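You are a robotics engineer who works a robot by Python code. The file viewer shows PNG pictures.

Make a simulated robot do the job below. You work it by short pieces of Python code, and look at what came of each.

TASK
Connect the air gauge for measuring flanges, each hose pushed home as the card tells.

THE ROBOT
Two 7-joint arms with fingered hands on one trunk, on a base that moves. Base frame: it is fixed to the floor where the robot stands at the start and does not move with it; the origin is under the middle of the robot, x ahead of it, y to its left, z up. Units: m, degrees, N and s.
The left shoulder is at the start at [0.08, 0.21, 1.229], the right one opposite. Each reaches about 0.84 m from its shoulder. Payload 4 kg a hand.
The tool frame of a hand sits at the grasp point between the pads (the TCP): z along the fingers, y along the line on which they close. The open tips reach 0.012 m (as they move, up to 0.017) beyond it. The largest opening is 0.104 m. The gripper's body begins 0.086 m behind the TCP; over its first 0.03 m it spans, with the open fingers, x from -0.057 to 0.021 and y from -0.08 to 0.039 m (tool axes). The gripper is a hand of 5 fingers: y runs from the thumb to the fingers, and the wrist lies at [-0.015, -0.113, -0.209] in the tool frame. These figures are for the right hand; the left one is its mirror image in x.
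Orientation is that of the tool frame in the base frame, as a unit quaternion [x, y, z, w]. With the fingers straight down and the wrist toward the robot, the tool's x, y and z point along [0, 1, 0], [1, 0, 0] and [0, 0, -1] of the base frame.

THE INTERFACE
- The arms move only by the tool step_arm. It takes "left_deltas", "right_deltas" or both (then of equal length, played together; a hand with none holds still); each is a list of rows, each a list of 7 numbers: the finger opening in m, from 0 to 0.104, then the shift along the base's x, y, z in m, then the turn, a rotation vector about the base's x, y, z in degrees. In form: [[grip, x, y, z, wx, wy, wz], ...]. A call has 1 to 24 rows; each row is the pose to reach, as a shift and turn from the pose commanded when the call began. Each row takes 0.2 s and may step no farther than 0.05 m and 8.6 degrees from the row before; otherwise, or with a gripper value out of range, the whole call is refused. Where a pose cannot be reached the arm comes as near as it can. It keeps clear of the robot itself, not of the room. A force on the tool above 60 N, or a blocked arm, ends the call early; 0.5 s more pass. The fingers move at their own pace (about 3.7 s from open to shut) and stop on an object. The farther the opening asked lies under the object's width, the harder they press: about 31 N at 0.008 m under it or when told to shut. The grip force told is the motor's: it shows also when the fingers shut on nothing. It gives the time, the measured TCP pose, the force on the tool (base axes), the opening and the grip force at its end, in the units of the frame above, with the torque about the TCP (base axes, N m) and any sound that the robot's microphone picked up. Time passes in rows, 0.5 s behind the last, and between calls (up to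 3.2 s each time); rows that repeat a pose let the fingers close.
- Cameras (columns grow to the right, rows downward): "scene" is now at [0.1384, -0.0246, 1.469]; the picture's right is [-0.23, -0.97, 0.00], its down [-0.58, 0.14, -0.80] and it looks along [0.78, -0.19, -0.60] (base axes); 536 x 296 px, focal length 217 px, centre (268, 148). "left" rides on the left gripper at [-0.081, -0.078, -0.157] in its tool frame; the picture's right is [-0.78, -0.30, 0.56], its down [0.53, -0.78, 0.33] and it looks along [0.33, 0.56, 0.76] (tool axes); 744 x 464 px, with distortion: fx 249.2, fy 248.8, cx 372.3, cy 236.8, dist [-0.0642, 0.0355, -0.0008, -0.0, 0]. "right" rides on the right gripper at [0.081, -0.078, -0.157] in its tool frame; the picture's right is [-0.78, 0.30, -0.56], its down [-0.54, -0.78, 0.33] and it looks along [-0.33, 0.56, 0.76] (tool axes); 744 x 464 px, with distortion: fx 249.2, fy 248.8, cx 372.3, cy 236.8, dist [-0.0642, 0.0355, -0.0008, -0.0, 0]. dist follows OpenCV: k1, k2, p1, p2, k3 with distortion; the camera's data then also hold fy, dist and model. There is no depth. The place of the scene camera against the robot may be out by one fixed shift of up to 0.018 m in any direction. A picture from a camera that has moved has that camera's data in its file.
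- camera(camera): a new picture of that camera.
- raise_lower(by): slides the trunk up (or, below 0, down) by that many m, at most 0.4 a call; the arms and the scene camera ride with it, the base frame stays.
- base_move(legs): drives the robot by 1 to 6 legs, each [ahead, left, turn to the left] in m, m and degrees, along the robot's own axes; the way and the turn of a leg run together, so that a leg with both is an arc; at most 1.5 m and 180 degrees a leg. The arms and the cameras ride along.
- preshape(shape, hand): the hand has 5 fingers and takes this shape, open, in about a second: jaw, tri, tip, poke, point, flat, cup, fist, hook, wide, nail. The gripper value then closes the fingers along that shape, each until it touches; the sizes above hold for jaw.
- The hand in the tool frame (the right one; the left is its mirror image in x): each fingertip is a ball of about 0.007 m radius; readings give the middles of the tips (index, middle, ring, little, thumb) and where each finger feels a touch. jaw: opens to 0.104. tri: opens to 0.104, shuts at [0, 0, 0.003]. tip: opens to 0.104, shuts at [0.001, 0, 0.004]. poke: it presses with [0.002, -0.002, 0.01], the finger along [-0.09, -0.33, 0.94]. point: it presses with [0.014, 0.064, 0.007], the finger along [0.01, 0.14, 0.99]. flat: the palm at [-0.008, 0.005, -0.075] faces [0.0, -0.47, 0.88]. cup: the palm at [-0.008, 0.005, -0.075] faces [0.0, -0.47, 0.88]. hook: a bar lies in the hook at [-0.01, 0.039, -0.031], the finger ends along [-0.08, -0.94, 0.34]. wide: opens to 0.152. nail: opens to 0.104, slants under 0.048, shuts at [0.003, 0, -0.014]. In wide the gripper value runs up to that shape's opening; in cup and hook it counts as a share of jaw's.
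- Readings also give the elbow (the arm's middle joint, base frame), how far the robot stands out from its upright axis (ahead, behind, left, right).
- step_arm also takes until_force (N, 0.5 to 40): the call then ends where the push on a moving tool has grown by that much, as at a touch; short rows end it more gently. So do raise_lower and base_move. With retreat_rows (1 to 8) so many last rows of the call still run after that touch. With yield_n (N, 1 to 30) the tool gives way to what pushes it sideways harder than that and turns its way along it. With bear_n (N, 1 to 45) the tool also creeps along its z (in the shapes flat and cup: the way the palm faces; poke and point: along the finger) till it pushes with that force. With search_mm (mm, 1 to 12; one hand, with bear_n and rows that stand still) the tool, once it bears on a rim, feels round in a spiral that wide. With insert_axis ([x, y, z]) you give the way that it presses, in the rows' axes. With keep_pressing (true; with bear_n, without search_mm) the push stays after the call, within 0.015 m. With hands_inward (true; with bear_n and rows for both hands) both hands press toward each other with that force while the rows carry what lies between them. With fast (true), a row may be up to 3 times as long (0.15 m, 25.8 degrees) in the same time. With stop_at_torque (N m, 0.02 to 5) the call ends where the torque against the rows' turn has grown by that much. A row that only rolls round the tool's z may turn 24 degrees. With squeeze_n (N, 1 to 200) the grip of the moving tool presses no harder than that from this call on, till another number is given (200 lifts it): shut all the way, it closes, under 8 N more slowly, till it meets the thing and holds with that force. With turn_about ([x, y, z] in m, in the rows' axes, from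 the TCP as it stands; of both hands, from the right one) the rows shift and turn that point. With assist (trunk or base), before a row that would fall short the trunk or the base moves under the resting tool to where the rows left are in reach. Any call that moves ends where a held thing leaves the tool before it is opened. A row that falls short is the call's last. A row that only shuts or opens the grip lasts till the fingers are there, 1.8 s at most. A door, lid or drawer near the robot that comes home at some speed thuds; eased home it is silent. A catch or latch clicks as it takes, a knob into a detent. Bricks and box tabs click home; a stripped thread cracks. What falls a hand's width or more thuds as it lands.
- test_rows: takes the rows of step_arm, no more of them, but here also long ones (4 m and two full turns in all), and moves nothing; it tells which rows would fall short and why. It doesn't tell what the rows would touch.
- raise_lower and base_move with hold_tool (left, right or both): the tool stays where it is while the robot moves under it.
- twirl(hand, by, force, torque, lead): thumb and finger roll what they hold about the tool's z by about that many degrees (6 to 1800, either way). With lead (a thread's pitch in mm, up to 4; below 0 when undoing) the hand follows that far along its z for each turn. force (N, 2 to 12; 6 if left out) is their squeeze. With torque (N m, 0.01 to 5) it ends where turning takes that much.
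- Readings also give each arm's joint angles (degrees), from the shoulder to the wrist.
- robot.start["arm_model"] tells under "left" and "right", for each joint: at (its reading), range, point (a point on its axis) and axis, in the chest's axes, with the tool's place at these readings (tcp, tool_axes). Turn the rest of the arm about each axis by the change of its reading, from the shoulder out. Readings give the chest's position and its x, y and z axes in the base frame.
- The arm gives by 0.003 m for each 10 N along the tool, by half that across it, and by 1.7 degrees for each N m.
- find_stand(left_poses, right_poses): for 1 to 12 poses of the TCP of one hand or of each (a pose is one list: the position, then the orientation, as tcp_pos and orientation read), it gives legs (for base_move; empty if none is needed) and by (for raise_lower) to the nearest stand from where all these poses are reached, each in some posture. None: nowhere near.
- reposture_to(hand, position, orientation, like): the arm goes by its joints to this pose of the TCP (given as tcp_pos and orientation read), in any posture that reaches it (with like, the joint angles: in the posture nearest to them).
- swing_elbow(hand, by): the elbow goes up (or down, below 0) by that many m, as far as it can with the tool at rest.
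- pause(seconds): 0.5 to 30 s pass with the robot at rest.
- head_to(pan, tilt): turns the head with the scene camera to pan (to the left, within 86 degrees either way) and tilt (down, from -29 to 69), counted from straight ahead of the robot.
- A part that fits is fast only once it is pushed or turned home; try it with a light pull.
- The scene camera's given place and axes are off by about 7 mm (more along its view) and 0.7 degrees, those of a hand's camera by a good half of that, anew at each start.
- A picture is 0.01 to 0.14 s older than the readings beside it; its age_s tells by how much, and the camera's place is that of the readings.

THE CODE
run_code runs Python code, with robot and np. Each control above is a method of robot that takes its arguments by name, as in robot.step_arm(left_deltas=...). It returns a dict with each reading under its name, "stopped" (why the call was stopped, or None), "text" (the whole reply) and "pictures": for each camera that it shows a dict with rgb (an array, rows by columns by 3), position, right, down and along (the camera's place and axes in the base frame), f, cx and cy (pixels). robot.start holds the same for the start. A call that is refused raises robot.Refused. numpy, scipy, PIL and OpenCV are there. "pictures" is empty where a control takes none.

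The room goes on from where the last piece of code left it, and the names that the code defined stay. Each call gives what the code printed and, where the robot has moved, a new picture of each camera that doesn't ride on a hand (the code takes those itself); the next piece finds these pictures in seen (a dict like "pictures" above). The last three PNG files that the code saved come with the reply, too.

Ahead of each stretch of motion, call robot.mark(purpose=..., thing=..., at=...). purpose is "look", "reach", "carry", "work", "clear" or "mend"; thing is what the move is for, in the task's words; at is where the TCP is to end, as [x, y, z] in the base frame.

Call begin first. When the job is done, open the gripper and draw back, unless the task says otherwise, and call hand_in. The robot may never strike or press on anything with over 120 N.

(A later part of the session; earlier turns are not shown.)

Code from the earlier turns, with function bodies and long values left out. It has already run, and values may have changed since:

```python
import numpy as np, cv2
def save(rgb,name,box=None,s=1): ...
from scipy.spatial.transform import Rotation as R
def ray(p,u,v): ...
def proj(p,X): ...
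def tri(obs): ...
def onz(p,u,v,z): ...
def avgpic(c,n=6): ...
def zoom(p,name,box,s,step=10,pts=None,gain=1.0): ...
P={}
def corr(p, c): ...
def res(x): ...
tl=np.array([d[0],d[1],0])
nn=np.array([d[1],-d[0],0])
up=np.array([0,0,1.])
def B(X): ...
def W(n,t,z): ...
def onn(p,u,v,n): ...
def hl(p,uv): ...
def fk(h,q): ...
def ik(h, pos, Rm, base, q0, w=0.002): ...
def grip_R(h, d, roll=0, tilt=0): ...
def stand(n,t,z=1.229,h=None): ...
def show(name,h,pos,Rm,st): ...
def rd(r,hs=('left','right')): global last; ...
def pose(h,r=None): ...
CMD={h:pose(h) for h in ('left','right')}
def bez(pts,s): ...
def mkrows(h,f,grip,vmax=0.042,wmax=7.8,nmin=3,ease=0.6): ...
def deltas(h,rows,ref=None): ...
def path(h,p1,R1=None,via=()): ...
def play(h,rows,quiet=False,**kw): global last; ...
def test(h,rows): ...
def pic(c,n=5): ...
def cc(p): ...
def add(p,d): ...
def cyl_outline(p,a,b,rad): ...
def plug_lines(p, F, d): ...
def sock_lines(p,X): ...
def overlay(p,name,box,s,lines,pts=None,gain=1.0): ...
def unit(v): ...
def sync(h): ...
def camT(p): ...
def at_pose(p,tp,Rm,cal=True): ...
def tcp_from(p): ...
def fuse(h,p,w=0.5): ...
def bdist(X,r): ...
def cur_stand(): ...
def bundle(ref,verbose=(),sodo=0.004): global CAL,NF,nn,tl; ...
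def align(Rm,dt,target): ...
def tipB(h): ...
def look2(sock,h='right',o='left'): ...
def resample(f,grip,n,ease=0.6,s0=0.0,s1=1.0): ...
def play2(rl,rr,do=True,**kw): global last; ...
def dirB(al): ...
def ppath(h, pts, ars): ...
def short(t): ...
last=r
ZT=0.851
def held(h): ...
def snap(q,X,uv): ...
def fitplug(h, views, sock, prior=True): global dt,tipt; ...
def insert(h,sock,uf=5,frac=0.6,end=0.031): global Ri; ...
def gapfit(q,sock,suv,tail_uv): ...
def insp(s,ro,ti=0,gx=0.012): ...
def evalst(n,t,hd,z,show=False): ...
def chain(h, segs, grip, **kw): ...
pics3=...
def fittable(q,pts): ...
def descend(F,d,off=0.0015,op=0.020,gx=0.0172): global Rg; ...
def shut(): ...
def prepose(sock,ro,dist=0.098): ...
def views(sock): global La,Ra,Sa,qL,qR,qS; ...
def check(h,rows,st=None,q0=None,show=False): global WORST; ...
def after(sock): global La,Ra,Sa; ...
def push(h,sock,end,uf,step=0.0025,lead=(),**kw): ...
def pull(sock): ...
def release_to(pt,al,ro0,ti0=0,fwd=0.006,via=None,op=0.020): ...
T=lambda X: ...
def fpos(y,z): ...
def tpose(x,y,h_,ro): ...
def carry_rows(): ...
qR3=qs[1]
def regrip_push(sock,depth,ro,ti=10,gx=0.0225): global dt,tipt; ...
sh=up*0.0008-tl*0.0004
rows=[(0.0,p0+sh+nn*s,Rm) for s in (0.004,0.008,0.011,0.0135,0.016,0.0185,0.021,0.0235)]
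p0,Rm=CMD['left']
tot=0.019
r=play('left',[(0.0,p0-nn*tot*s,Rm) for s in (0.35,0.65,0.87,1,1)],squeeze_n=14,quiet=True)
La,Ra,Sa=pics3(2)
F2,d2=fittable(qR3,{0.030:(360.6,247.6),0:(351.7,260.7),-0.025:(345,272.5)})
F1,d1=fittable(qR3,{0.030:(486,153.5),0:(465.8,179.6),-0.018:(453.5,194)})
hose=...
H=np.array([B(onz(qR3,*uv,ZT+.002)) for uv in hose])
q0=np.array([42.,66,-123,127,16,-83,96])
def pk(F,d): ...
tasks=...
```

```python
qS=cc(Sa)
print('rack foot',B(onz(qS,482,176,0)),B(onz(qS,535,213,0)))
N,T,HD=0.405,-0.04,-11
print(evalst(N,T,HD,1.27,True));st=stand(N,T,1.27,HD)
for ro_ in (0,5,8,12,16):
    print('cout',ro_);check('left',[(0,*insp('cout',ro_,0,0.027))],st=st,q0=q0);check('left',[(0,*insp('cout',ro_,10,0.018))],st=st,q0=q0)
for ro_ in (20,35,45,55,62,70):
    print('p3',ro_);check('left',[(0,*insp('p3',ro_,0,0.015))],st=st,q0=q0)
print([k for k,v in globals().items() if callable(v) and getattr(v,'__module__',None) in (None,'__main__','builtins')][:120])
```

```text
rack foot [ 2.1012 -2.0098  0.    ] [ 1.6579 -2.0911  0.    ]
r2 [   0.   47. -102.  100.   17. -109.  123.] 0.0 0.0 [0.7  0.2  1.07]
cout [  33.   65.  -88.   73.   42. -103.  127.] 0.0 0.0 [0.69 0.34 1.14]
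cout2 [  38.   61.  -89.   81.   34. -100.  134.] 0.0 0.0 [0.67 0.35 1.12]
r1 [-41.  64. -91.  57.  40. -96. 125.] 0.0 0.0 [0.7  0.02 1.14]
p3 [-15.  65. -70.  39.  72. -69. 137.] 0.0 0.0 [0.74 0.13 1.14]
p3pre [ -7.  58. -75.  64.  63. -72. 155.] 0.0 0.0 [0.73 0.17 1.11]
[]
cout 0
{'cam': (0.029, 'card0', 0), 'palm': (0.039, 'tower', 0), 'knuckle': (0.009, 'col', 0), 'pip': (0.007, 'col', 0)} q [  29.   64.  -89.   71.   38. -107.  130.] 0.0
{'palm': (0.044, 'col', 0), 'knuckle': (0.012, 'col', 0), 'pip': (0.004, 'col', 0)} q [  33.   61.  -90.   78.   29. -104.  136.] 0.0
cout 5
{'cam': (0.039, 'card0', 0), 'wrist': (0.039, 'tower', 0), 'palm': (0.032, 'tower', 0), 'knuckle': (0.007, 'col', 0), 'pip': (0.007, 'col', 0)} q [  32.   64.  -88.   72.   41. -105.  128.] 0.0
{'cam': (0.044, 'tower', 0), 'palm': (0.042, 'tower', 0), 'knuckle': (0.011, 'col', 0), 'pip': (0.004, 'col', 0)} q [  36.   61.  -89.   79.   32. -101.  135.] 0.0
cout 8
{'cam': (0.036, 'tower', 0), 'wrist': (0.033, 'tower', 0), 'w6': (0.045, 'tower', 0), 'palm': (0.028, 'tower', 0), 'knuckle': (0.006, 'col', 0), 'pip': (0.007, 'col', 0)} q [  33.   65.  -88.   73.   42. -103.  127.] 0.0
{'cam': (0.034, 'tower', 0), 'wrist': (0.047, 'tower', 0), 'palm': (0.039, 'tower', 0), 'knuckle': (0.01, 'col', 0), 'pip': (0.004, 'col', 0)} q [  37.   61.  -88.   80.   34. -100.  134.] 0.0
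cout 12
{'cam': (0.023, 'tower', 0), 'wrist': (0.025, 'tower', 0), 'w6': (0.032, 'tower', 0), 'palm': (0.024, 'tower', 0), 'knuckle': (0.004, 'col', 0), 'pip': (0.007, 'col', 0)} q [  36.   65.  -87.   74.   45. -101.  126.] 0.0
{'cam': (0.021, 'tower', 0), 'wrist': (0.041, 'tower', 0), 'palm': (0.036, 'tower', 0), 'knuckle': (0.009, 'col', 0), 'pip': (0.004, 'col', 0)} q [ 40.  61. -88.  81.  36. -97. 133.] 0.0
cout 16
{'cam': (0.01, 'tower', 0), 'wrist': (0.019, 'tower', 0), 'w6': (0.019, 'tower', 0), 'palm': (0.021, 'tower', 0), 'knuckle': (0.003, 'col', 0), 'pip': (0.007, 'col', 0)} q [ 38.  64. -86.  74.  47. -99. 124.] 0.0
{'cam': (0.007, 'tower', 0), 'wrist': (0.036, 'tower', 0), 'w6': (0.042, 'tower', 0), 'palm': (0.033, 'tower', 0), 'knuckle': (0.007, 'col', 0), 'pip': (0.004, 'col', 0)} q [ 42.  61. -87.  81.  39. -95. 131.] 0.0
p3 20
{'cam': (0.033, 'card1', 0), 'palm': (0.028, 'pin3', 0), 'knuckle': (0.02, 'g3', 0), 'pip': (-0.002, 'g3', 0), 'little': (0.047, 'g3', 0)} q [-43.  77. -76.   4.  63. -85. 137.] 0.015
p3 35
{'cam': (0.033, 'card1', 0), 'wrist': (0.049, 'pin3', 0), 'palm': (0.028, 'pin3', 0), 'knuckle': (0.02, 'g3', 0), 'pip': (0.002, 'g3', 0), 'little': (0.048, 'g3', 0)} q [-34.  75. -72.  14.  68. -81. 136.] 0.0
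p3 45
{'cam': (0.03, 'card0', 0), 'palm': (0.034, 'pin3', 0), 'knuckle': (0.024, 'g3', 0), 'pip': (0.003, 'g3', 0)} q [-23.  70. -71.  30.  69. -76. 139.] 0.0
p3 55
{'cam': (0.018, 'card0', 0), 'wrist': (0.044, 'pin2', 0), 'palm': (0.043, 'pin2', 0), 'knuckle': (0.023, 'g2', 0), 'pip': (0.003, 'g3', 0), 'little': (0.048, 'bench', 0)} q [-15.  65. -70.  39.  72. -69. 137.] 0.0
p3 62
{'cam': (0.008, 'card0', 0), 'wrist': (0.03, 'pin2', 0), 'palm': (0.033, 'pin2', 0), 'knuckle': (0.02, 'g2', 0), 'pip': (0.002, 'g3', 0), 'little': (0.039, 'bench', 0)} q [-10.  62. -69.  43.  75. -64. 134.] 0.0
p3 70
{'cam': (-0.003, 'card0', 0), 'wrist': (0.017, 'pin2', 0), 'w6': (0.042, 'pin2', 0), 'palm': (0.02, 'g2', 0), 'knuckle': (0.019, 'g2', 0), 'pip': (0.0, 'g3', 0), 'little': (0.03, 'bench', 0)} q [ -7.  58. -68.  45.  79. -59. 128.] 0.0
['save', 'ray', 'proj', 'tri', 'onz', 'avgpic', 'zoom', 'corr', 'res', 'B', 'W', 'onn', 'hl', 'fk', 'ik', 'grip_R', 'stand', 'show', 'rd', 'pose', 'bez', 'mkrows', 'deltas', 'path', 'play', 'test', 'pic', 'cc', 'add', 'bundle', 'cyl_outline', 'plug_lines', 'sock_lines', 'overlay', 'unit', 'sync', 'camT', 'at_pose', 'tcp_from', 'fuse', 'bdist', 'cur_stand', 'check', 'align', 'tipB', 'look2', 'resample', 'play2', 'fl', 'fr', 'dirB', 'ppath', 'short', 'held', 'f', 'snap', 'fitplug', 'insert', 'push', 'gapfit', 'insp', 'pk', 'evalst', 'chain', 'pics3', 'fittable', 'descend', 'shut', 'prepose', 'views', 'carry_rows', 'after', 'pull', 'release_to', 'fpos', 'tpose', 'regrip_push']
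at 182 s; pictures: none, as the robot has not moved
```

```python
tasks.update({'p3':insp('p3',46,0,0.008),'p3pre':(prepose('p3',46),grip_R('left',nn,46))})
N,T,HD=0.425,-0.03,-14
print(np.hypot(0.63-N,T+0.31),evalst(N,T,HD,1.27,True));st=stand(N,T,1.27,HD)
x0,y0,h0=last['robot x, y, heading'];th=np.radians(HD-h0)
Rz=lambda a:R.from_euler('z',a,degrees=True).as_matrix()
o0=np.array([x0,y0,0]);o1=W(N,T,0);dl=(Rz(h0).T@(o1-o0))[:2]
V=np.array([[np.sin(th),-(1-np.cos(th))],[1-np.cos(th),np.sin(th)]])/th
leg=[*np.linalg.solve(V,dl),HD-h0];print(dl,leg)
fw=lambda X:o1+Rz(HD-h0)@(X-o0);bw=lambda X:o0+Rz(HD-h0).T@(X-o1)
print('right hand after',B(fw(CMD['right'][0])),'cam',B(fw(np.array(Ra['position']))))
hp2=F2-d2*0.0172;hp2[2]=0.94
pre=bw(hp2);print('left before the step',B(pre))
rows=release_to(pre,-66.6-(HD-h0),48,fwd=0.004)
check('left',rows,show=True);print(test('left',rows)['text'])
```

```text
r2 [  -0.   44. -101.  101.   16. -112.  126.] 0.0 0.0 [0.72 0.19 1.06]
cout [  40.   62.  -88.   81.   40. -107.  130.] 0.0 0.0 [0.7  0.36 1.13]
cout2 [  44.   58.  -90.   88.   31. -104.  136.] 0.0 0.0 [0.68 0.36 1.11]
r1 [-41.  64. -90.  58.  40. -98. 129.] 0.0 0.0 [0.72 0.01 1.14]
p3 [-17.  68. -72.  39.  68. -76. 145.] 0.0 0.0 [0.78 0.11 1.15]
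p3pre [-10.  61. -75.  64.  60. -81. 163.] 0.0 0.0 [0.77 0.14 1.12]
0.3470230539892127 ['p3pre']
[-0.0197 -0.1754] [np.float64(0.0012164794148525593), np.float64(-0.1768954674132049), -13.6]
right hand after [ 0.7002 -0.424   0.9697] cam [ 0.7738 -0.553   1.092 ]
left before the step [0.7023 0.1829 0.94  ]
0 [0.9325 0.2941 0.8995] [ 16.  57. -62.  58.  59. -90. 113.] 0.0
1 [0.9325 0.2941 0.8995] [ 16.  57. -62.  58.  59. -90. 113.] 0.0
2 [0.9306 0.2986 0.9035] [ 17.  57. -62.  59.  59. -91. 113.] 0.0
3 [0.9248 0.3075 0.9115] [ 19.  57. -62.  62.  59. -93. 113.] 0.0
4 [0.9118 0.3098 0.9205] [ 21.  56. -63.  67.  59. -95. 114.] 0.0
5 [0.8972 0.3119 0.9296] [ 24.  55. -63.  72.  58. -97. 115.] 0.0
6 [0.8813 0.3135 0.9381] [  26.   55.  -64.   76.   58. -100.  116.] 0.0
7 [0.8644 0.3139 0.9456] [  27.   55.  -66.   81.   58. -102.  116.] 0.0
8 [0.8469 0.3127 0.9517] [  28.   55.  -67.   86.   57. -105.  116.] 0.0
9 [0.8289 0.3093 0.9562] [  29.   55.  -70.   90.   56. -107.  116.] 0.0
10 [0.8109 0.3031 0.9588] [  29.   55.  -72.   95.   54. -109.  116.] 0.0
11 [0.793  0.2938 0.9597] [  28.   56.  -75.  100.   52. -111.  116.] 0.0
12 [0.7755 0.2812 0.9589] [  25.   56.  -79.  104.   49. -112.  118.] 0.0
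13 [0.7586 0.2655 0.9567] [  22.   58.  -84.  108.   47. -113.  120.] 0.0
14 [0.7425 0.2469 0.9533] [  16.   61.  -89.  110.   46. -113.  125.] 0.0
15 [0.7276 0.2262 0.9492] [   9.   64.  -95.  111.   45. -113.  131.] 0.0
16 [0.7141 0.2044 0.9446] [   1.   68. -100.  111.   46. -113.  137.] 0.0
17 [0.7023 0.1829 0.94  ] [  -8.   71. -104.  110.   47. -113.  143.] 0.0
{'cam': (0.029, 'tower', 9), 'wrist': (0.03, 'reg', 3), 'w6': (0.035, 'tower', 0), 'palm': (0.035, 'col', 1), 'knuckle': (0.019, 'filter', 3), 'pip': (0.01, 'col', 1)} q [  -8.   71. -104.  110.   47. -113.  143.] 0.0
18 rows; every row is in reach
left fingertips at the last pose, as now bent (base frame): [[0.736, 0.028, 0.935], [0.729, 0.043, 0.935], [0.712, 0.053, 1.003], [0.706, 0.063, 1.009], [0.714, 0.027, 0.937]]
every row is in reach
left fingertips at the last pose, as now bent (base frame): [[0.736, 0.028, 0.935], [0.729, 0.043, 0.935], [0.712, 0.053, 1.003], [0.706, 0.063, 1.009], [0.714, 0.027, 0.937]]
at 182 s; pictures: scene
```

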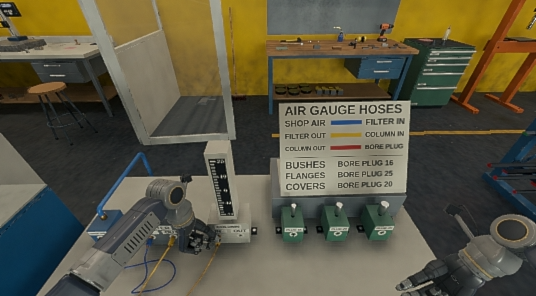

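```python
am=robot.start['arm_model']['left']
print([j['range'] for j in am['joints']] if 'joints' in am else am.keys())
for N,T,HD in [(0.42,-0.04,-10),(0.41,-0.055,-11),(0.40,-0.065,-12)]:
    print(N,T,HD,np.hypot(0.63-N,T+0.31));print(evalst(N,T,HD,1.27,True))
rows=release_to(W(0.74,0.235,0.945),-58,48,fwd=0.004)
check('left',rows,show=True);print(test('left',rows)['text'])
```

```text
dict_keys(['at', 'range', 'point', 'axis', 'slides', 'tcp', 'tool_axes'])
0.42 -0.04 -10 0.3420526275297414
r2 [  -2.   46. -102.  101.   16. -110.  123.] 0.0 0.0 [0.71 0.19 1.07]
cout [  34.   64.  -88.   76.   41. -104.  128.] 0.0 0.0 [0.69 0.35 1.14]
cout2 [  38.   60.  -89.   83.   33. -101.  135.] 0.0 0.0 [0.67 0.36 1.12]
r1 [-42.  64. -91.  58.  40. -97. 127.] 0.0 0.0 [0.71 0.01 1.14]
p3 [-22.  69. -72.  33.  69. -75. 140.] 0.0 0.0 [0.76 0.1  1.16]
p3pre [-14.  62. -75.  61.  62. -80. 159.] 0.0 0.0 [0.75 0.14 1.13]
['p3pre']
0.41 -0.055 -11 0.33678628238097824
r2 [   5.   45. -104.  103.   15. -109.  122.] 0.0 0.0 [0.7  0.2  1.06]
cout [  36.   64.  -88.   75.   42. -103.  126.] 0.0 0.0 [0.68 0.34 1.14]
cout2 [ 41.  61. -89.  82.  33. -99. 133.] 0.0 0.0 [0.66 0.35 1.12]
r1 [-38.  63. -91.  62.  38. -98. 127.] 0.0 0.0 [0.71 0.01 1.13]
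p3 [-18.  69. -72.  35.  69. -76. 139.] 0.0 0.0 [0.75 0.09 1.16]
p3pre [-10.  61. -76.  63.  62. -80. 158.] 0.0 0.0 [0.74 0.14 1.12]
['p3pre']
0.4 -0.065 -12 0.33604315199093104
r2 [   9.   46. -106.  104.   14. -108.  120.] 0.0 0.0 [0.69 0.2  1.06]
cout [  38.   65.  -88.   73.   42. -101.  124.] 0.0 0.0 [0.68 0.33 1.14]
cout2 [ 43.  62. -89.  81.  34. -98. 131.] 0.0 0.0 [0.66 0.34 1.13]
r1 [-34.  62. -91.  65.  37. -98. 126.] 0.0 0.0 [0.71 0.02 1.13]
p3 [-16.  68. -72.  36.  69. -76. 138.] 0.0 0.0 [0.75 0.09 1.16]
p3pre [ -7.  61. -76.  64.  62. -81. 157.] 0.0 0.0 [0.74 0.13 1.12]
['p3pre']
0 [0.9325 0.2941 0.8995] [ 16.  57. -62.  58.  59. -90. 113.] 0.0
1 [0.9325 0.2941 0.8995] [ 16.  57. -62.  58.  59. -90. 113.] 0.0
2 [0.9306 0.2986 0.9035] [ 17.  57. -62.  59.  59. -91. 113.] 0.0
3 [0.9248 0.3075 0.9115] [ 19.  57. -62.  62.  59. -93. 113.] 0.0
4 [0.9128 0.3096 0.9199] [ 21.  56. -63.  66.  59. -95. 114.] 0.0
5 [0.8993 0.3117 0.9284] [ 23.  55. -63.  71.  58. -97. 115.] 0.0
6 [0.8848 0.3135 0.9365] [ 25.  55. -64.  75.  58. -99. 115.] 0.0
7 [0.8695 0.3146 0.9438] [  27.   55.  -65.   80.   58. -102.  115.] 0.0
8 [0.8539 0.3149 0.95  ] [  28.   55.  -67.   84.   57. -104.  115.] 0.0
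9 [0.8383 0.3139 0.9549] [  29.   55.  -69.   88.   57. -106.  114.] 0.0
10 [0.823  0.3115 0.9583] [  29.   56.  -71.   92.   55. -108.  113.] 0.0
11 [0.8084 0.3073 0.9602] [  29.   56.  -74.   96.   54. -109.  112.] 0.0
12 [0.7947 0.3013 0.9607] [  28.   57.  -77.  100.   52. -110.  112.] 0.0
13 [0.7821 0.2934 0.96  ] [  27.   58.  -80.  104.   49. -111.  112.] 0.0
14 [0.7708 0.2837 0.9581] [  25.   59.  -84.  107.   45. -111.  112.] 0.0
15 [0.7609 0.2726 0.9554] [  22.   59.  -88.  110.   41. -112.  113.] 0.0
16 [0.7525 0.2603 0.9521] [  19.   60.  -92.  113.   37. -112.  114.] 0.0
17 [0.7456 0.2476 0.9486] [  15.   60.  -96.  114.   33. -112.  116.] 0.0
18 [0.74  0.235 0.945] [  11.   61. -100.  115.   29. -113.  118.] 0.0
{'cam': (0.028, 'tower', 10), 'wrist': (0.03, 'reg', 3), 'w6': (0.035, 'tower', 0), 'palm': (0.035, 'col', 1), 'knuckle': (0.019, 'filter', 3), 'pip': (0.01, 'col', 1)} q [  11.   61. -100.  115.   29. -113.  118.] 0.0
19 rows; every row is in reach
left fingertips at the last pose, as now bent (base frame): [[0.784, 0.07, 0.94], [0.778, 0.086, 0.94], [0.762, 0.097, 1.008], [0.757, 0.108, 1.014], [0.762, 0.071, 0.942]]
every row is in reach
left fingertips at the last pose, as now bent (base frame): [[0.784, 0.07, 0.94], [0.778, 0.086, 0.94], [0.762, 0.097, 1.008], [0.757, 0.108, 1.014], [0.762, 0.071, 0.942]]
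at 182 s; pictures: scene
```

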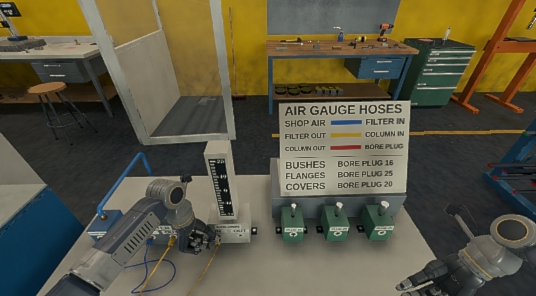

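```python
print(am['range'])
N,T,HD=0.405,-0.052,-10
rows=release_to(W(0.74,0.245,0.945),-60,48,fwd=0.004)
check('left',rows);assert 'every row' in test('left',rows)['text']
robot.mark(purpose='clear',thing='yellow hose plug in COLUMN IN',at=rows[-1][1].tolist())
r=play('left',rows,squeeze_n=12,quiet=True);print(r['stopped'],r['left_opening'],r.get('left_touch'),[l for l in r['text'].split('\n') if 'heard' in l])
La,Ra,Sa=pics3(2);qL=fuse('left',La,0.8)
save(La['rgb'],'a.png',s=1.8)
if not r['stopped']:
    x0,y0,h0=last['robot x, y, heading'];th=np.radians(HD-h0)
    o0=np.array([x0,y0,0]);o1=W(N,T,0);dl=(Rz(h0).T@(o1-o0))[:2]
    V=np.array([[np.sin(th),-(1-np.cos(th))],[1-np.cos(th),np.sin(th)]])/th
    leg=[float(v) for v in (*np.linalg.solve(V,dl),HD-h0)];print(leg,B(fw(CMD['left'][0])))
    robot.mark(purpose='reach',thing='first end of the red hose',at=fw(CMD['left'][0]).tolist())
    r=robot.base_move(legs=[leg]);last=r;rd(r);ST=4;sync('left');sync('right')
    print(B([*r['robot x, y, heading'][:2],0]),B(CMD['left'][0]),B(CMD['right'][0]))
    La,Ra,Sa=pics3(2);qL=fuse('left',La,0.8)
    save(La['rgb'],'b.png',s=1.8);save(Ra['rgb'],'c.png',s=1.8)
```

```text
[[-107.0, 107.0], [-66.0, 124.0], [-147.0, 147.0], [2.0, 147.0], [-164.0, 164.0], [-115.0, 115.0], [-172.0, 172.0]]
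{'cam': (0.028, 'tower', 10), 'wrist': (0.03, 'reg', 3), 'w6': (0.035, 'tower', 0), 'palm': (0.035, 'col', 1), 'knuckle': (0.019, 'filter', 3), 'pip': (0.01, 'col', 1)} q [  15.   61. -101.  117.   28. -111.  115.] 0.0
19 rows; every row is in reach
left fingertips at the last pose, as now bent (base frame): [[0.786, 0.079, 0.94], [0.781, 0.095, 0.94], [0.765, 0.107, 1.008], [0.76, 0.118, 1.014], [0.764, 0.081, 0.942]]
bench tcp [0.7405 0.2488 0.9482] err to cmd [1.3155 3.561  3.2   ] [0.0582 0.0595 0.1024] F bench [0.446  0.3018 1.4   ]
None 0.0206 None []
[-0.02753913876279264, -0.1960097778615426, -9.6] [ 0.7499 -0.0072  0.947 ]
stopped: None
time: 188.1
left_tcp_pos: [0.7303, -0.1646, 0.9469]
left_orientation: [0.653, 0.757, -0.012, -0.015]
left_force: [-0.4, -0.5, 0.9]
left_torque: [0.0, -0.01, 0.0]
left_opening: 0.0206
left_gripper_force: 0.1
left_shape: tri
left_fingertips: [[-0.008, 0.0171, 0.0032], [0.0089, 0.0171, 0.0037], [0.0255, -0.0073, -0.055], [0.0364, -0.0075, -0.0615], [-0.0004, -0.0182, 0.003]]
left_joint angles: [11.9, 73.2, -106.9, 117.5, 39.4, -104.9, 125.6]
left_elbow: [0.785, 0.0877, 1.1879]
right_tcp_pos: [0.601, -0.5632, 0.9701]
right_orientation: [0.804, -0.08, 0.059, -0.586]
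right_force: [-0.2, 0.8, 0.1]
right_torque: [0.0, 0.0, -0.02]
right_opening: 0.0299
right_gripper_force: 0.0
right_shape: tri
right_fingertips: [[0.0095, 0.022, 0.0041], [-0.0088, 0.0214, 0.0038], [-0.0247, -0.007, -0.0543], [-0.0374, -0.0076, -0.0622], [-0.0013, -0.0232, 0.0022]]
right_joint angles: [106.2, 77.4, -102.9, 87.9, 111.5, -86.9, 71.2]
right_elbow: [0.2786, -0.6101, 1.2077]
trunk travel left (down, up): [-0.644, 0.196]
robot x, y, heading: [0.3811, -0.1354, -10.2]
stands out: [0.43, 0.27, 0.351, 0.605]
chest position: [0.3835, -0.1387, 1.2697]
chest axes: [[0.9852, -0.1714, -0.0016], [0.1714, 0.9852, 0.0017], [0.0013, -0.002, 1.0]]
head pan, tilt: [-13.4, 36.6]
[ 0.4012 -0.0512  0.    ] [ 0.7486 -0.0054  0.9469] [ 0.7071 -0.4224  0.9701]
at 188 s; pictures: scene, a.png, b.png, c.png
```

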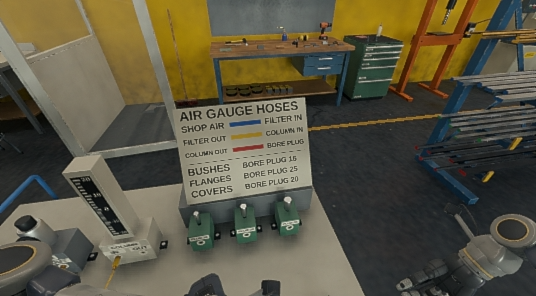

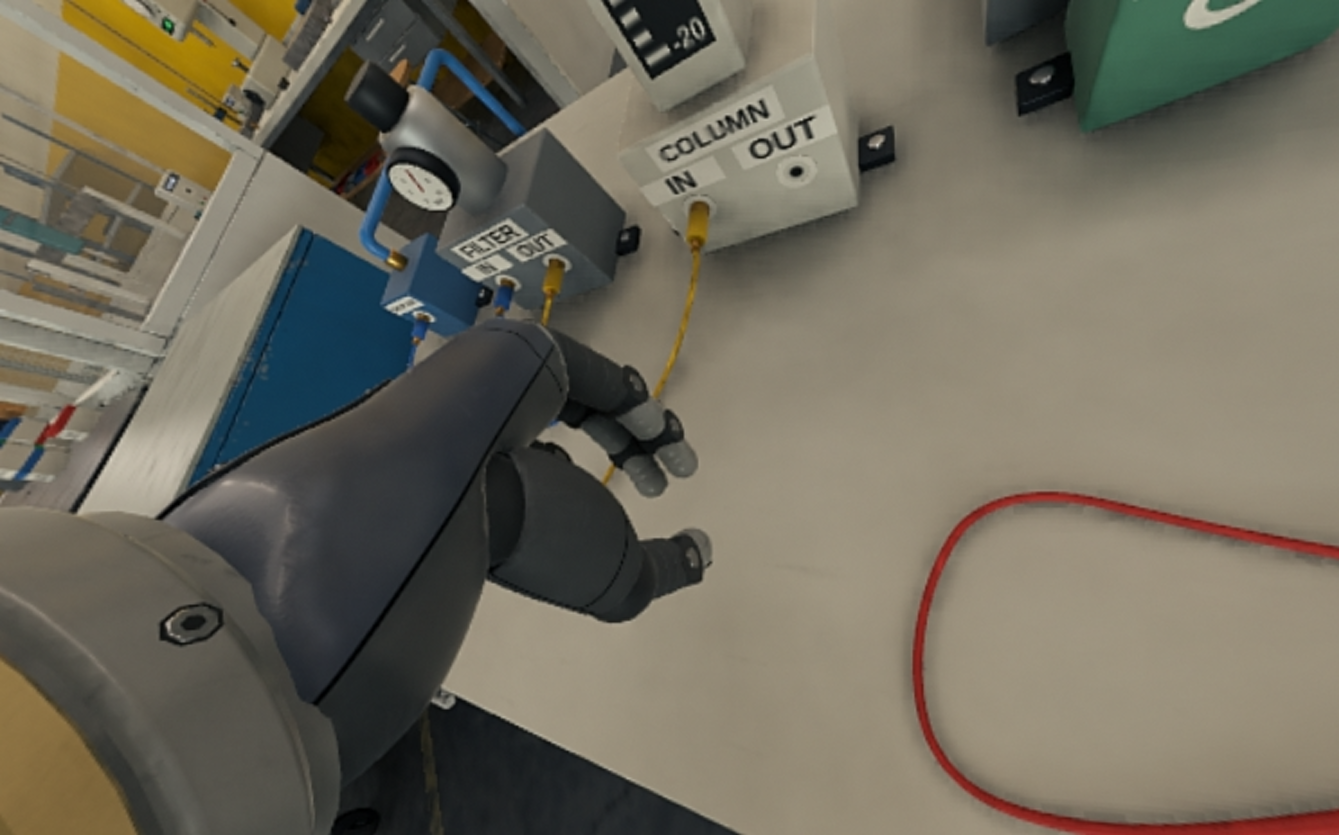

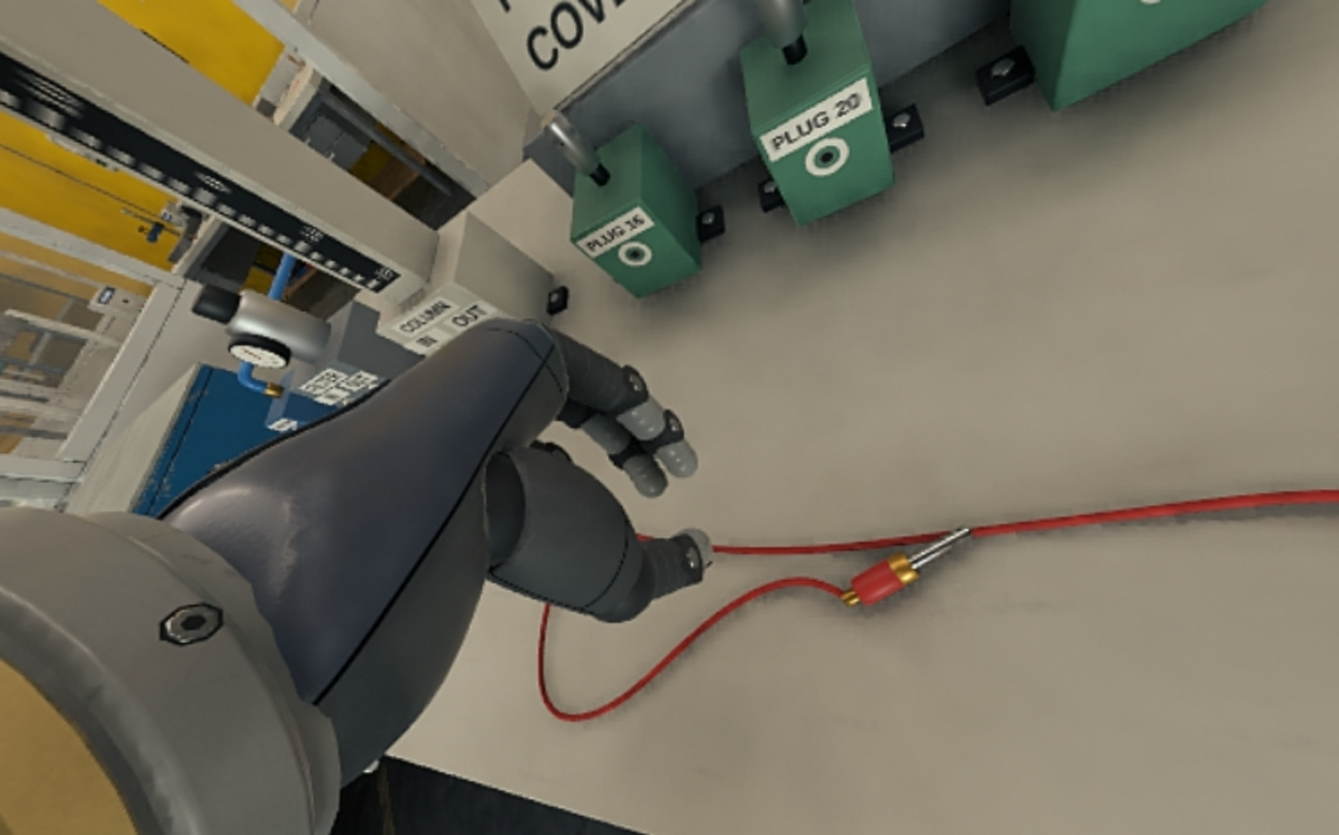

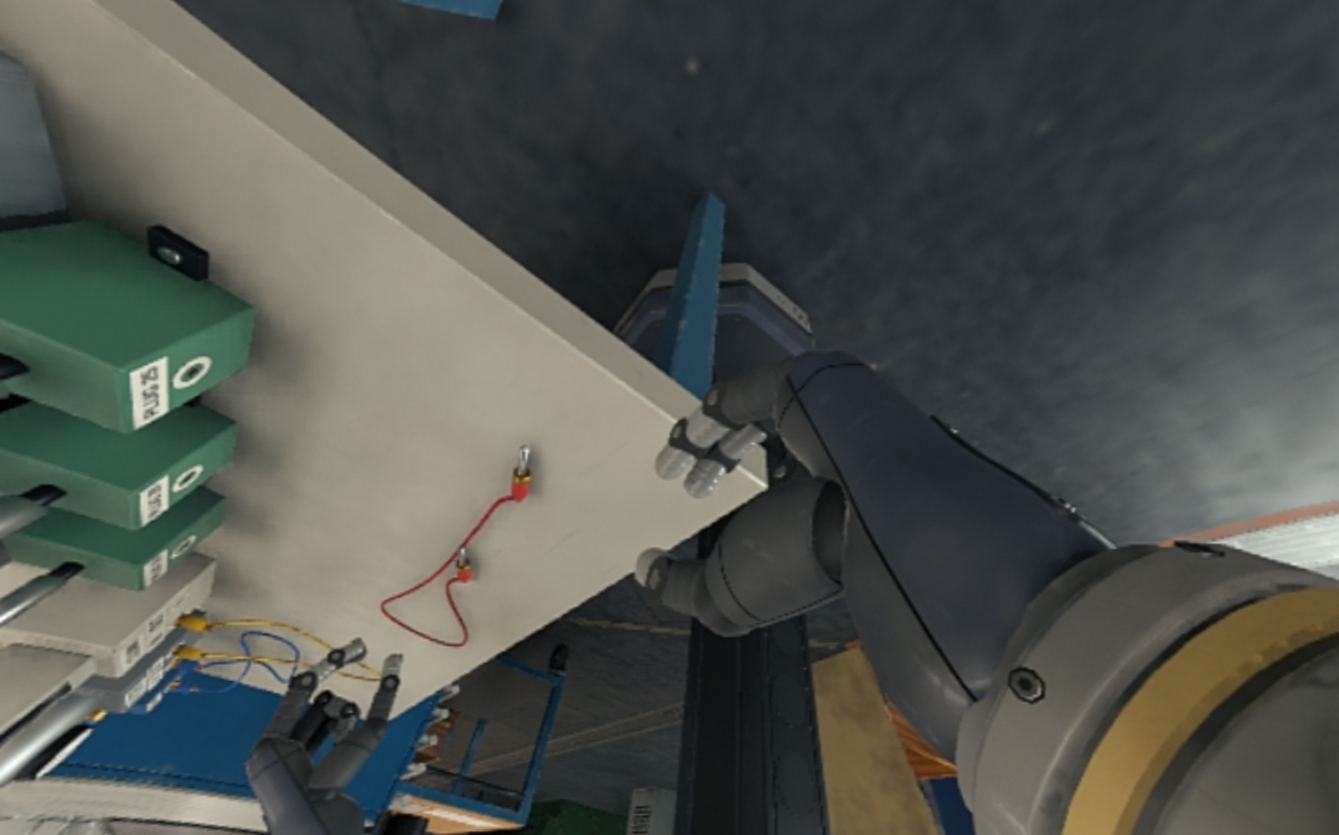

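```python
qR=cc(Ra);qS=cc(Sa)
overlay(La,'a.png',(320,50,500,170),7,sock_lines(qL,P['p1'])+sock_lines(qL,P['p2']))
overlay(Ra,'b.png',(60,180,170,380),6,sum([sock_lines(qR,P[k]) for k in ('p1','p2','p3','cout')],[])+plug_lines(qR,P['cin'],nn)[1:2],gain=1.2)
hp=F1-d1*0.0172;hp[2]=0.91
p0=CMD['left'][0]
rows=mkrows('left',path('left',hp,grip_R('left',d1,2),via=[hp+up*0.035+tl*0.03]),0.020)
check('left',rows,show=True);print(test('left',rows+[(0.02,*pk(F1,d1))])['text'])
```

```text
0 [ 0.7481 -0.032   0.9466] [   7.   72. -105.  113.   40. -106.  126.] 0.0
1 [ 0.7459 -0.0688  0.9455] [  -2.   71. -102.  107.   42. -107.  127.] 0.0
2 [ 0.7436 -0.1099  0.9431] [ -10.   71.  -99.   99.   43. -108.  128.] 0.0
3 [ 0.7414 -0.1495  0.9393] [ -18.   71.  -96.   91.   44. -107.  128.] 0.0
4 [ 0.7396 -0.1834  0.9339] [ -25.   71.  -94.   83.   45. -106.  127.] 0.0
5 [ 0.7384 -0.2092  0.9275] [ -30.   71.  -93.   76.   45. -104.  127.] 0.0
6 [ 0.7377 -0.2266  0.9206] [ -34.   71.  -93.   71.   45. -103.  126.] 0.0
7 [ 0.7375 -0.2365  0.9144] [ -36.   70.  -92.   68.   45. -102.  126.] 0.0
8 [ 0.7374 -0.2412  0.91  ] [ -37.   70.  -92.   66.   45. -101.  126.] 0.0
{} q [ -37.   70.  -92.   66.   45. -101.  126.] 0.0
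10 rows; every row is in reach
left fingertips at the last pose, as now bent (base frame): [[0.687, -0.397, 0.857], [0.683, -0.38, 0.856], [0.659, -0.369, 0.916], [0.656, -0.358, 0.923], [0.651, -0.396, 0.859]]
every row is in reach
left fingertips at the last pose, as now bent (base frame): [[0.687, -0.397, 0.857], [0.683, -0.38, 0.856], [0.659, -0.369, 0.916], [0.656, -0.358, 0.923], [0.651, -0.396, 0.859]]
at 188 s; pictures: scene, a.png, b.png
```

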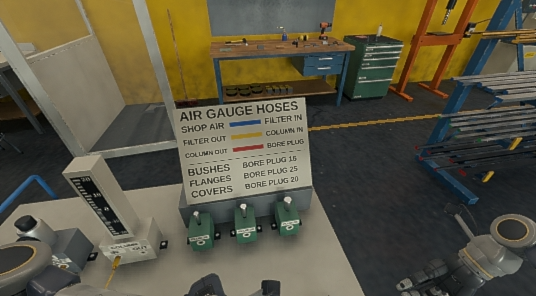

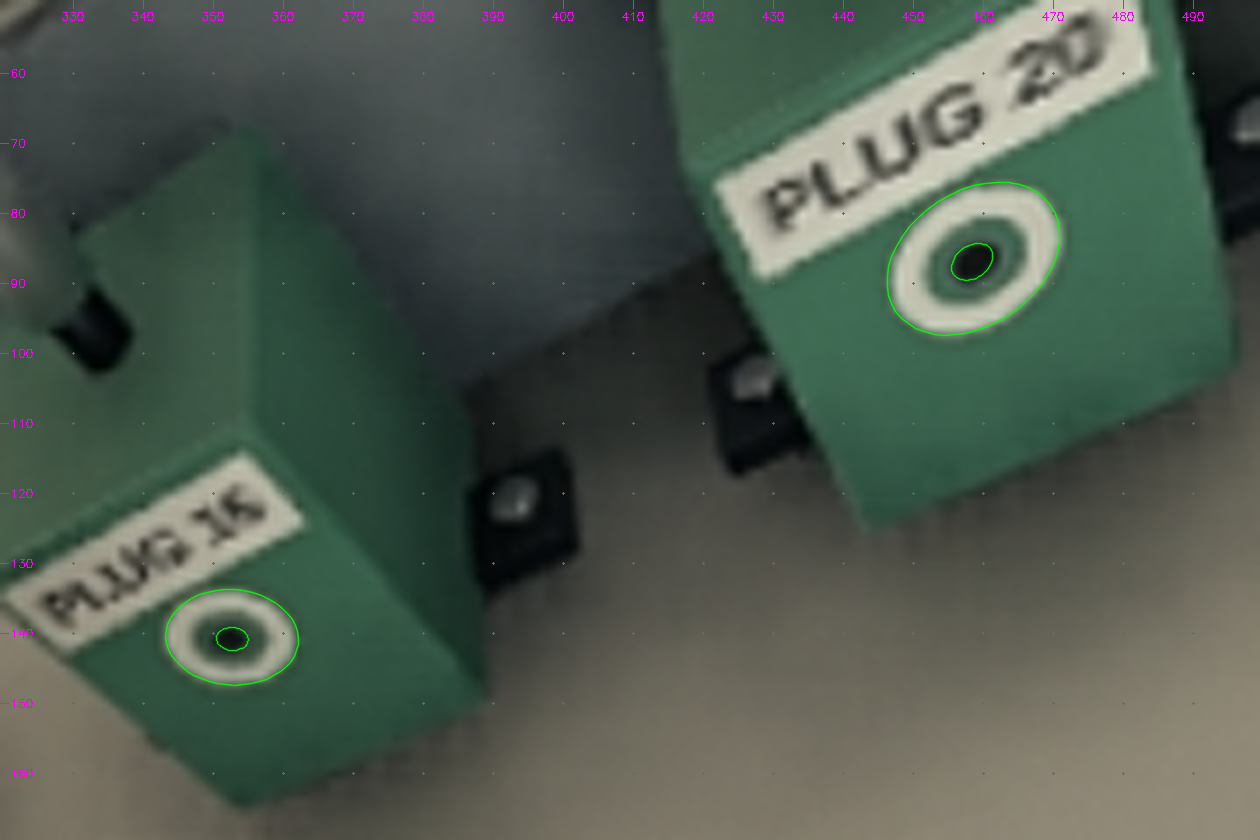

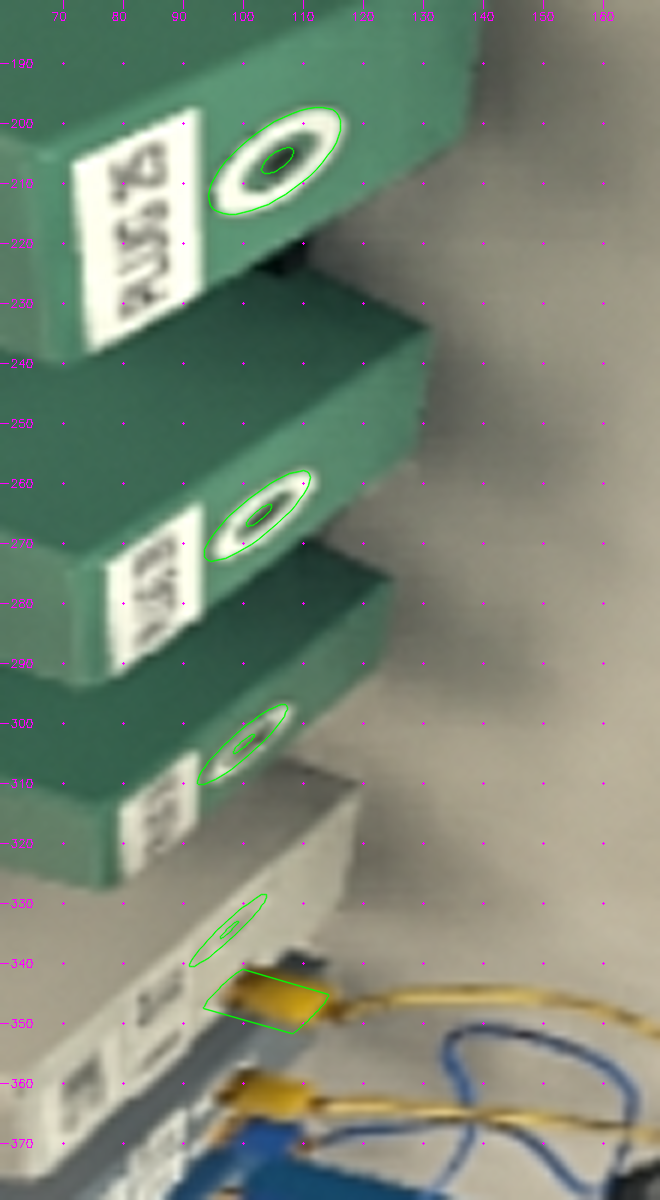

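```python
robot.mark(purpose='reach',thing='first end of the red hose',at=[hp[0],hp[1],0.862])
r=play('left',rows,quiet=True);print(r['stopped'],r['right_force'],[l for l in r['text'].split('\n') if 'heard' in l or 'short' in l])
La,Ra,Sa=pics3(2);qL=fuse('left',La,0.8)
overlay(La,'a.png',(310,230,460,340),8,plug_lines(qL,F1,d1),gain=1.1)
save(Ra['rgb'],'b.png',s=1.6)
```

```text
bench tcp [ 0.7378 -0.2424  0.9091] err to cmd [ 0.0951 -1.249  -0.9   ] [ 0.2917 -0.0976 -0.0751] F bench [-0.238   0.1529 -0.3   ]
None [0.0, -0.9, 0.3] []
at 190 s; pictures: scene, a.png, b.png
```

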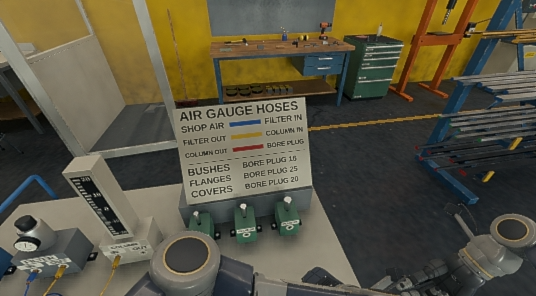

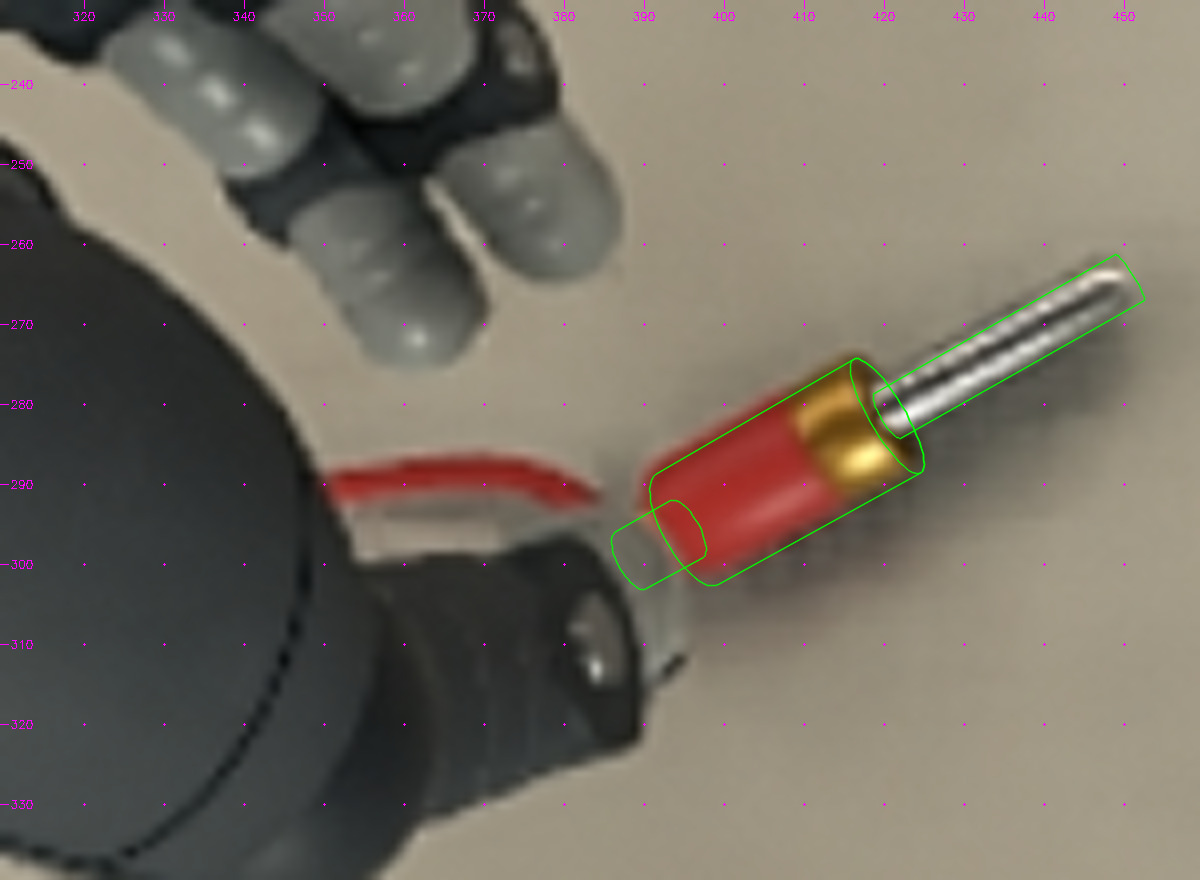

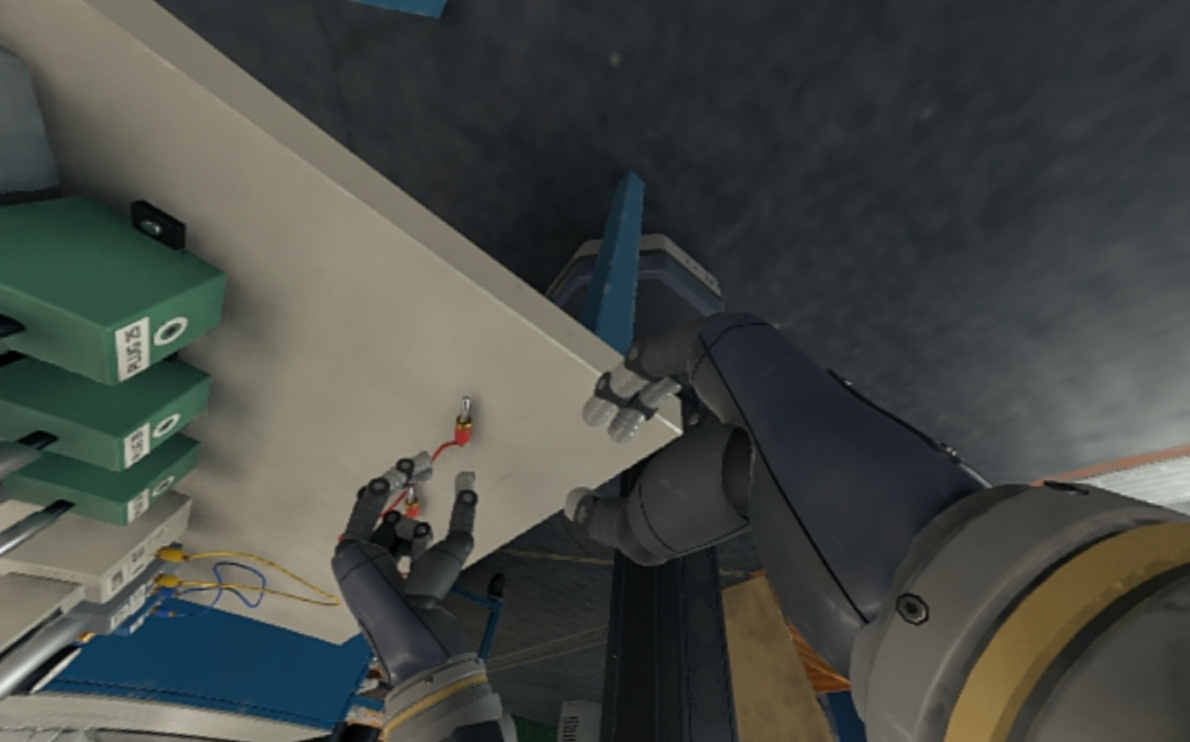

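```python
F,d=fittable(qL,{0.030:(450.4,264.4),0:(420.0,280.8),-0.026:(393.6,294.6)})
G=F-d*0.0168
robot.mark(purpose='reach',thing='first end of the red hose',at=[G[0],G[1],0.862])
ok=descend(F,d,gx=0.0168);print(ok,last['right_force'])
if ok: print(shut())
La,Ra,Sa=pics3(1);qL=fuse('left',La,0.8)
overlay(La,'a.png',(324,215,474,330),7,plug_lines(qL,F,d),gain=1.1)
al=np.degrees(np.arctan2(d@tl,d@nn));ro=47
p0=CMD['left'][0];pp=prepose('p3',ro,0.095)
f=ppath('left',[p0+up*0.07,pp-nn*0.07+up*0.02,pp],[(al,2,0),(al*0.85,8,0),(-16,ro*0.85,0),(0,ro,0)])
rows=mkrows('left',f,0.0,ease=0.4)
fin=[(0,*insp('p3',ro,0,g)) for g in (0.06,0.03,0.005)]
check('left',rows+fin,show=True);print(test('left',rows+fin)['text'])
```

```text
F [ 0.7447 -0.2558  0.858 ] alpha -67.8 res [ 0.6  0.8 -1.4]
bench tcp [ 0.7408 -0.2399  0.8756] err to cmd [ 1.0073 -0.4212 -0.4   ] [-0.0745  0.0266 -0.0623] F bench [0.1229 0.8455 0.    ]
bench tcp [ 0.7417 -0.2385  0.8628] err to cmd [0. 0. 0.] [0. 0. 0.] F bench [-0.1103 -0.4334  0.9   ]
stopped in row 6 (left hand): the force on the tool changed by as much as was asked; the commanded pose now lies on the row's line, as far along as the tool got [[-0.0055, 0.0181, 0.0122], None, None, None, None]
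True [1.2, 0.6, -0.3]
bench tcp [ 0.7391 -0.2374  0.8627] err to cmd [0. 0. 0.] [0. 0. 0.] F bench [0.8156 0.4846 2.9   ]
grip 0.0081 12.4 [[-0.0078, 0.0074, 0.005], [0.0077, 0.0071, 0.0054], None, None, [0.0005, -0.0071, 0.0043]] [[-0.008, 0.0104, 0.003], [0.0085, 0.012, 0.0041], [0.0237, -0.0085, -0.0628], [0.0362, -0.0079, -0.0664], [0.0006, -0.0121, 0.0021]]
True
0 [ 0.74   -0.2381  0.871 ] [-37.  69. -99.  63.  48. -94. 128.] 0.0
1 [ 0.741  -0.2378  0.8799] [-37.  70. -97.  63.  49. -95. 129.] 0.0
2 [ 0.7429 -0.2372  0.8887] [-36.  71. -95.  63.  51. -96. 129.] 0.0
3 [ 0.746  -0.2362  0.8967] [-35.  71. -93.  63.  53. -97. 130.] 0.0
4 [ 0.7504 -0.2349  0.9034] [-33.  71. -90.  62.  55. -97. 131.] 0.0
5 [ 0.7563 -0.2333  0.9088] [-31.  71. -88.  62.  57. -98. 133.] 0.0
6 [ 0.7636 -0.2315  0.9124] [-29.  71. -85.  61.  59. -97. 135.] 0.0
7 [ 0.7722 -0.2295  0.9145] [-26.  70. -83.  61.  60. -96. 138.] 0.0
8 [ 0.7821 -0.2276  0.915 ] [-23.  69. -80.  62.  61. -94. 141.] 0.0
9 [ 0.7928 -0.2258  0.9142] [-20.  67. -78.  62.  62. -92. 144.] 0.0
10 [ 0.8042 -0.2242  0.9125] [-18.  66. -77.  62.  62. -90. 147.] 0.0
11 [ 0.8159 -0.2229  0.91  ] [-16.  64. -76.  63.  62. -88. 149.] 0.0
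12 [ 0.8274 -0.2219  0.9071] [-14.  63. -74.  62.  62. -85. 151.] 0.0
13 [ 0.8384 -0.2212  0.9041] [-13.  62. -74.  62.  61. -83. 153.] 0.0
14 [ 0.8485 -0.2209  0.9013] [-12.  61. -73.  61.  61. -81. 154.] 0.0
15 [ 0.8572 -0.2208  0.8988] [-12.  61. -73.  60.  61. -80. 155.] 0.0
16 [ 0.8922 -0.2208  0.8988] [-15.  64. -71.  50.  63. -78. 148.] 0.0
17 [ 0.9222 -0.2208  0.8988] [-18.  66. -69.  40.  65. -77. 142.] 0.0
18 [ 0.9472 -0.2208  0.8988] [-22.  69. -67.  30.  67. -75. 135.] 0.0
{'cam': (0.023, 'card1', 18), 'wrist': (0.048, 'pin3', 18), 'palm': (0.028, 'pin3', 18), 'knuckle': (0.026, 'g3', 18), 'pip': (0.003, 'g3', 18), 'little': (0.043, 'g3', 18)} q [-22.  69. -67.  30.  67. -75. 135.] 0.0
19 rows; every row is in reach
left fingertips at the last pose, as now bent (base frame): [[0.888, -0.415, 0.887], [0.872, -0.41, 0.886], [0.864, -0.373, 0.946], [0.853, -0.367, 0.949], [0.876, -0.427, 0.904]]
every row is in reach
left fingertips at the last pose, as now bent (base frame): [[0.888, -0.415, 0.887], [0.872, -0.41, 0.886], [0.864, -0.373, 0.946], [0.853, -0.367, 0.949], [0.876, -0.427, 0.904]]
at 195 s; pictures: scene, a.png
```

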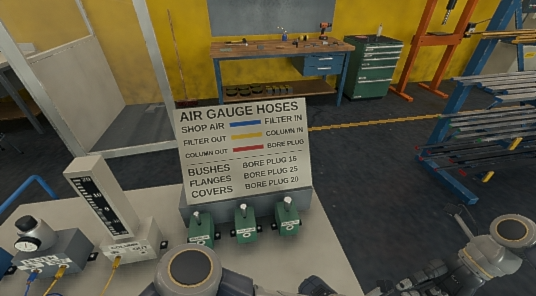

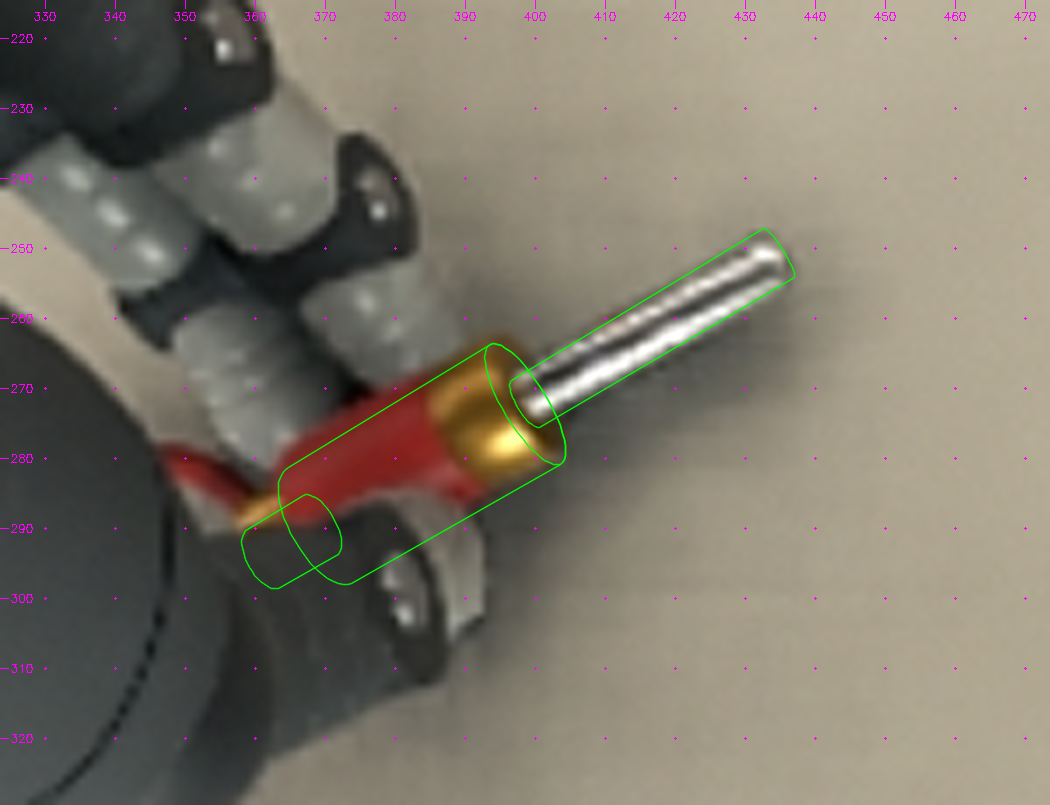

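```python
robot.mark(purpose='carry',thing='red hose plug to BORE PLUG 25',at=insp('p3',ro,0,0.0185)[0].tolist())
r=play('left',rows,quiet=True);print(r['stopped'],r['left_touch'],r['left_opening'])
views('p3')
```

```text
bench tcp [ 0.8589 -0.22    0.898 ] err to cmd [ 1.8301  0.4575 -0.8139] [ 0.1891 -0.1906  0.0952] F bench [-0.4673 -0.2041  0.    ]
None [[-0.0091, 0.0056, 0.0049], [0.0077, 0.0075, 0.0053], None, None, [0.0003, -0.007, 0.0044]] 0.008
socket px L 496.1548216700863 211.24274662338465 R [105.6593 206.3162] S [288.6883 226.9709]
at 199 s; pictures: scene, a.png, b.png, c.png
```

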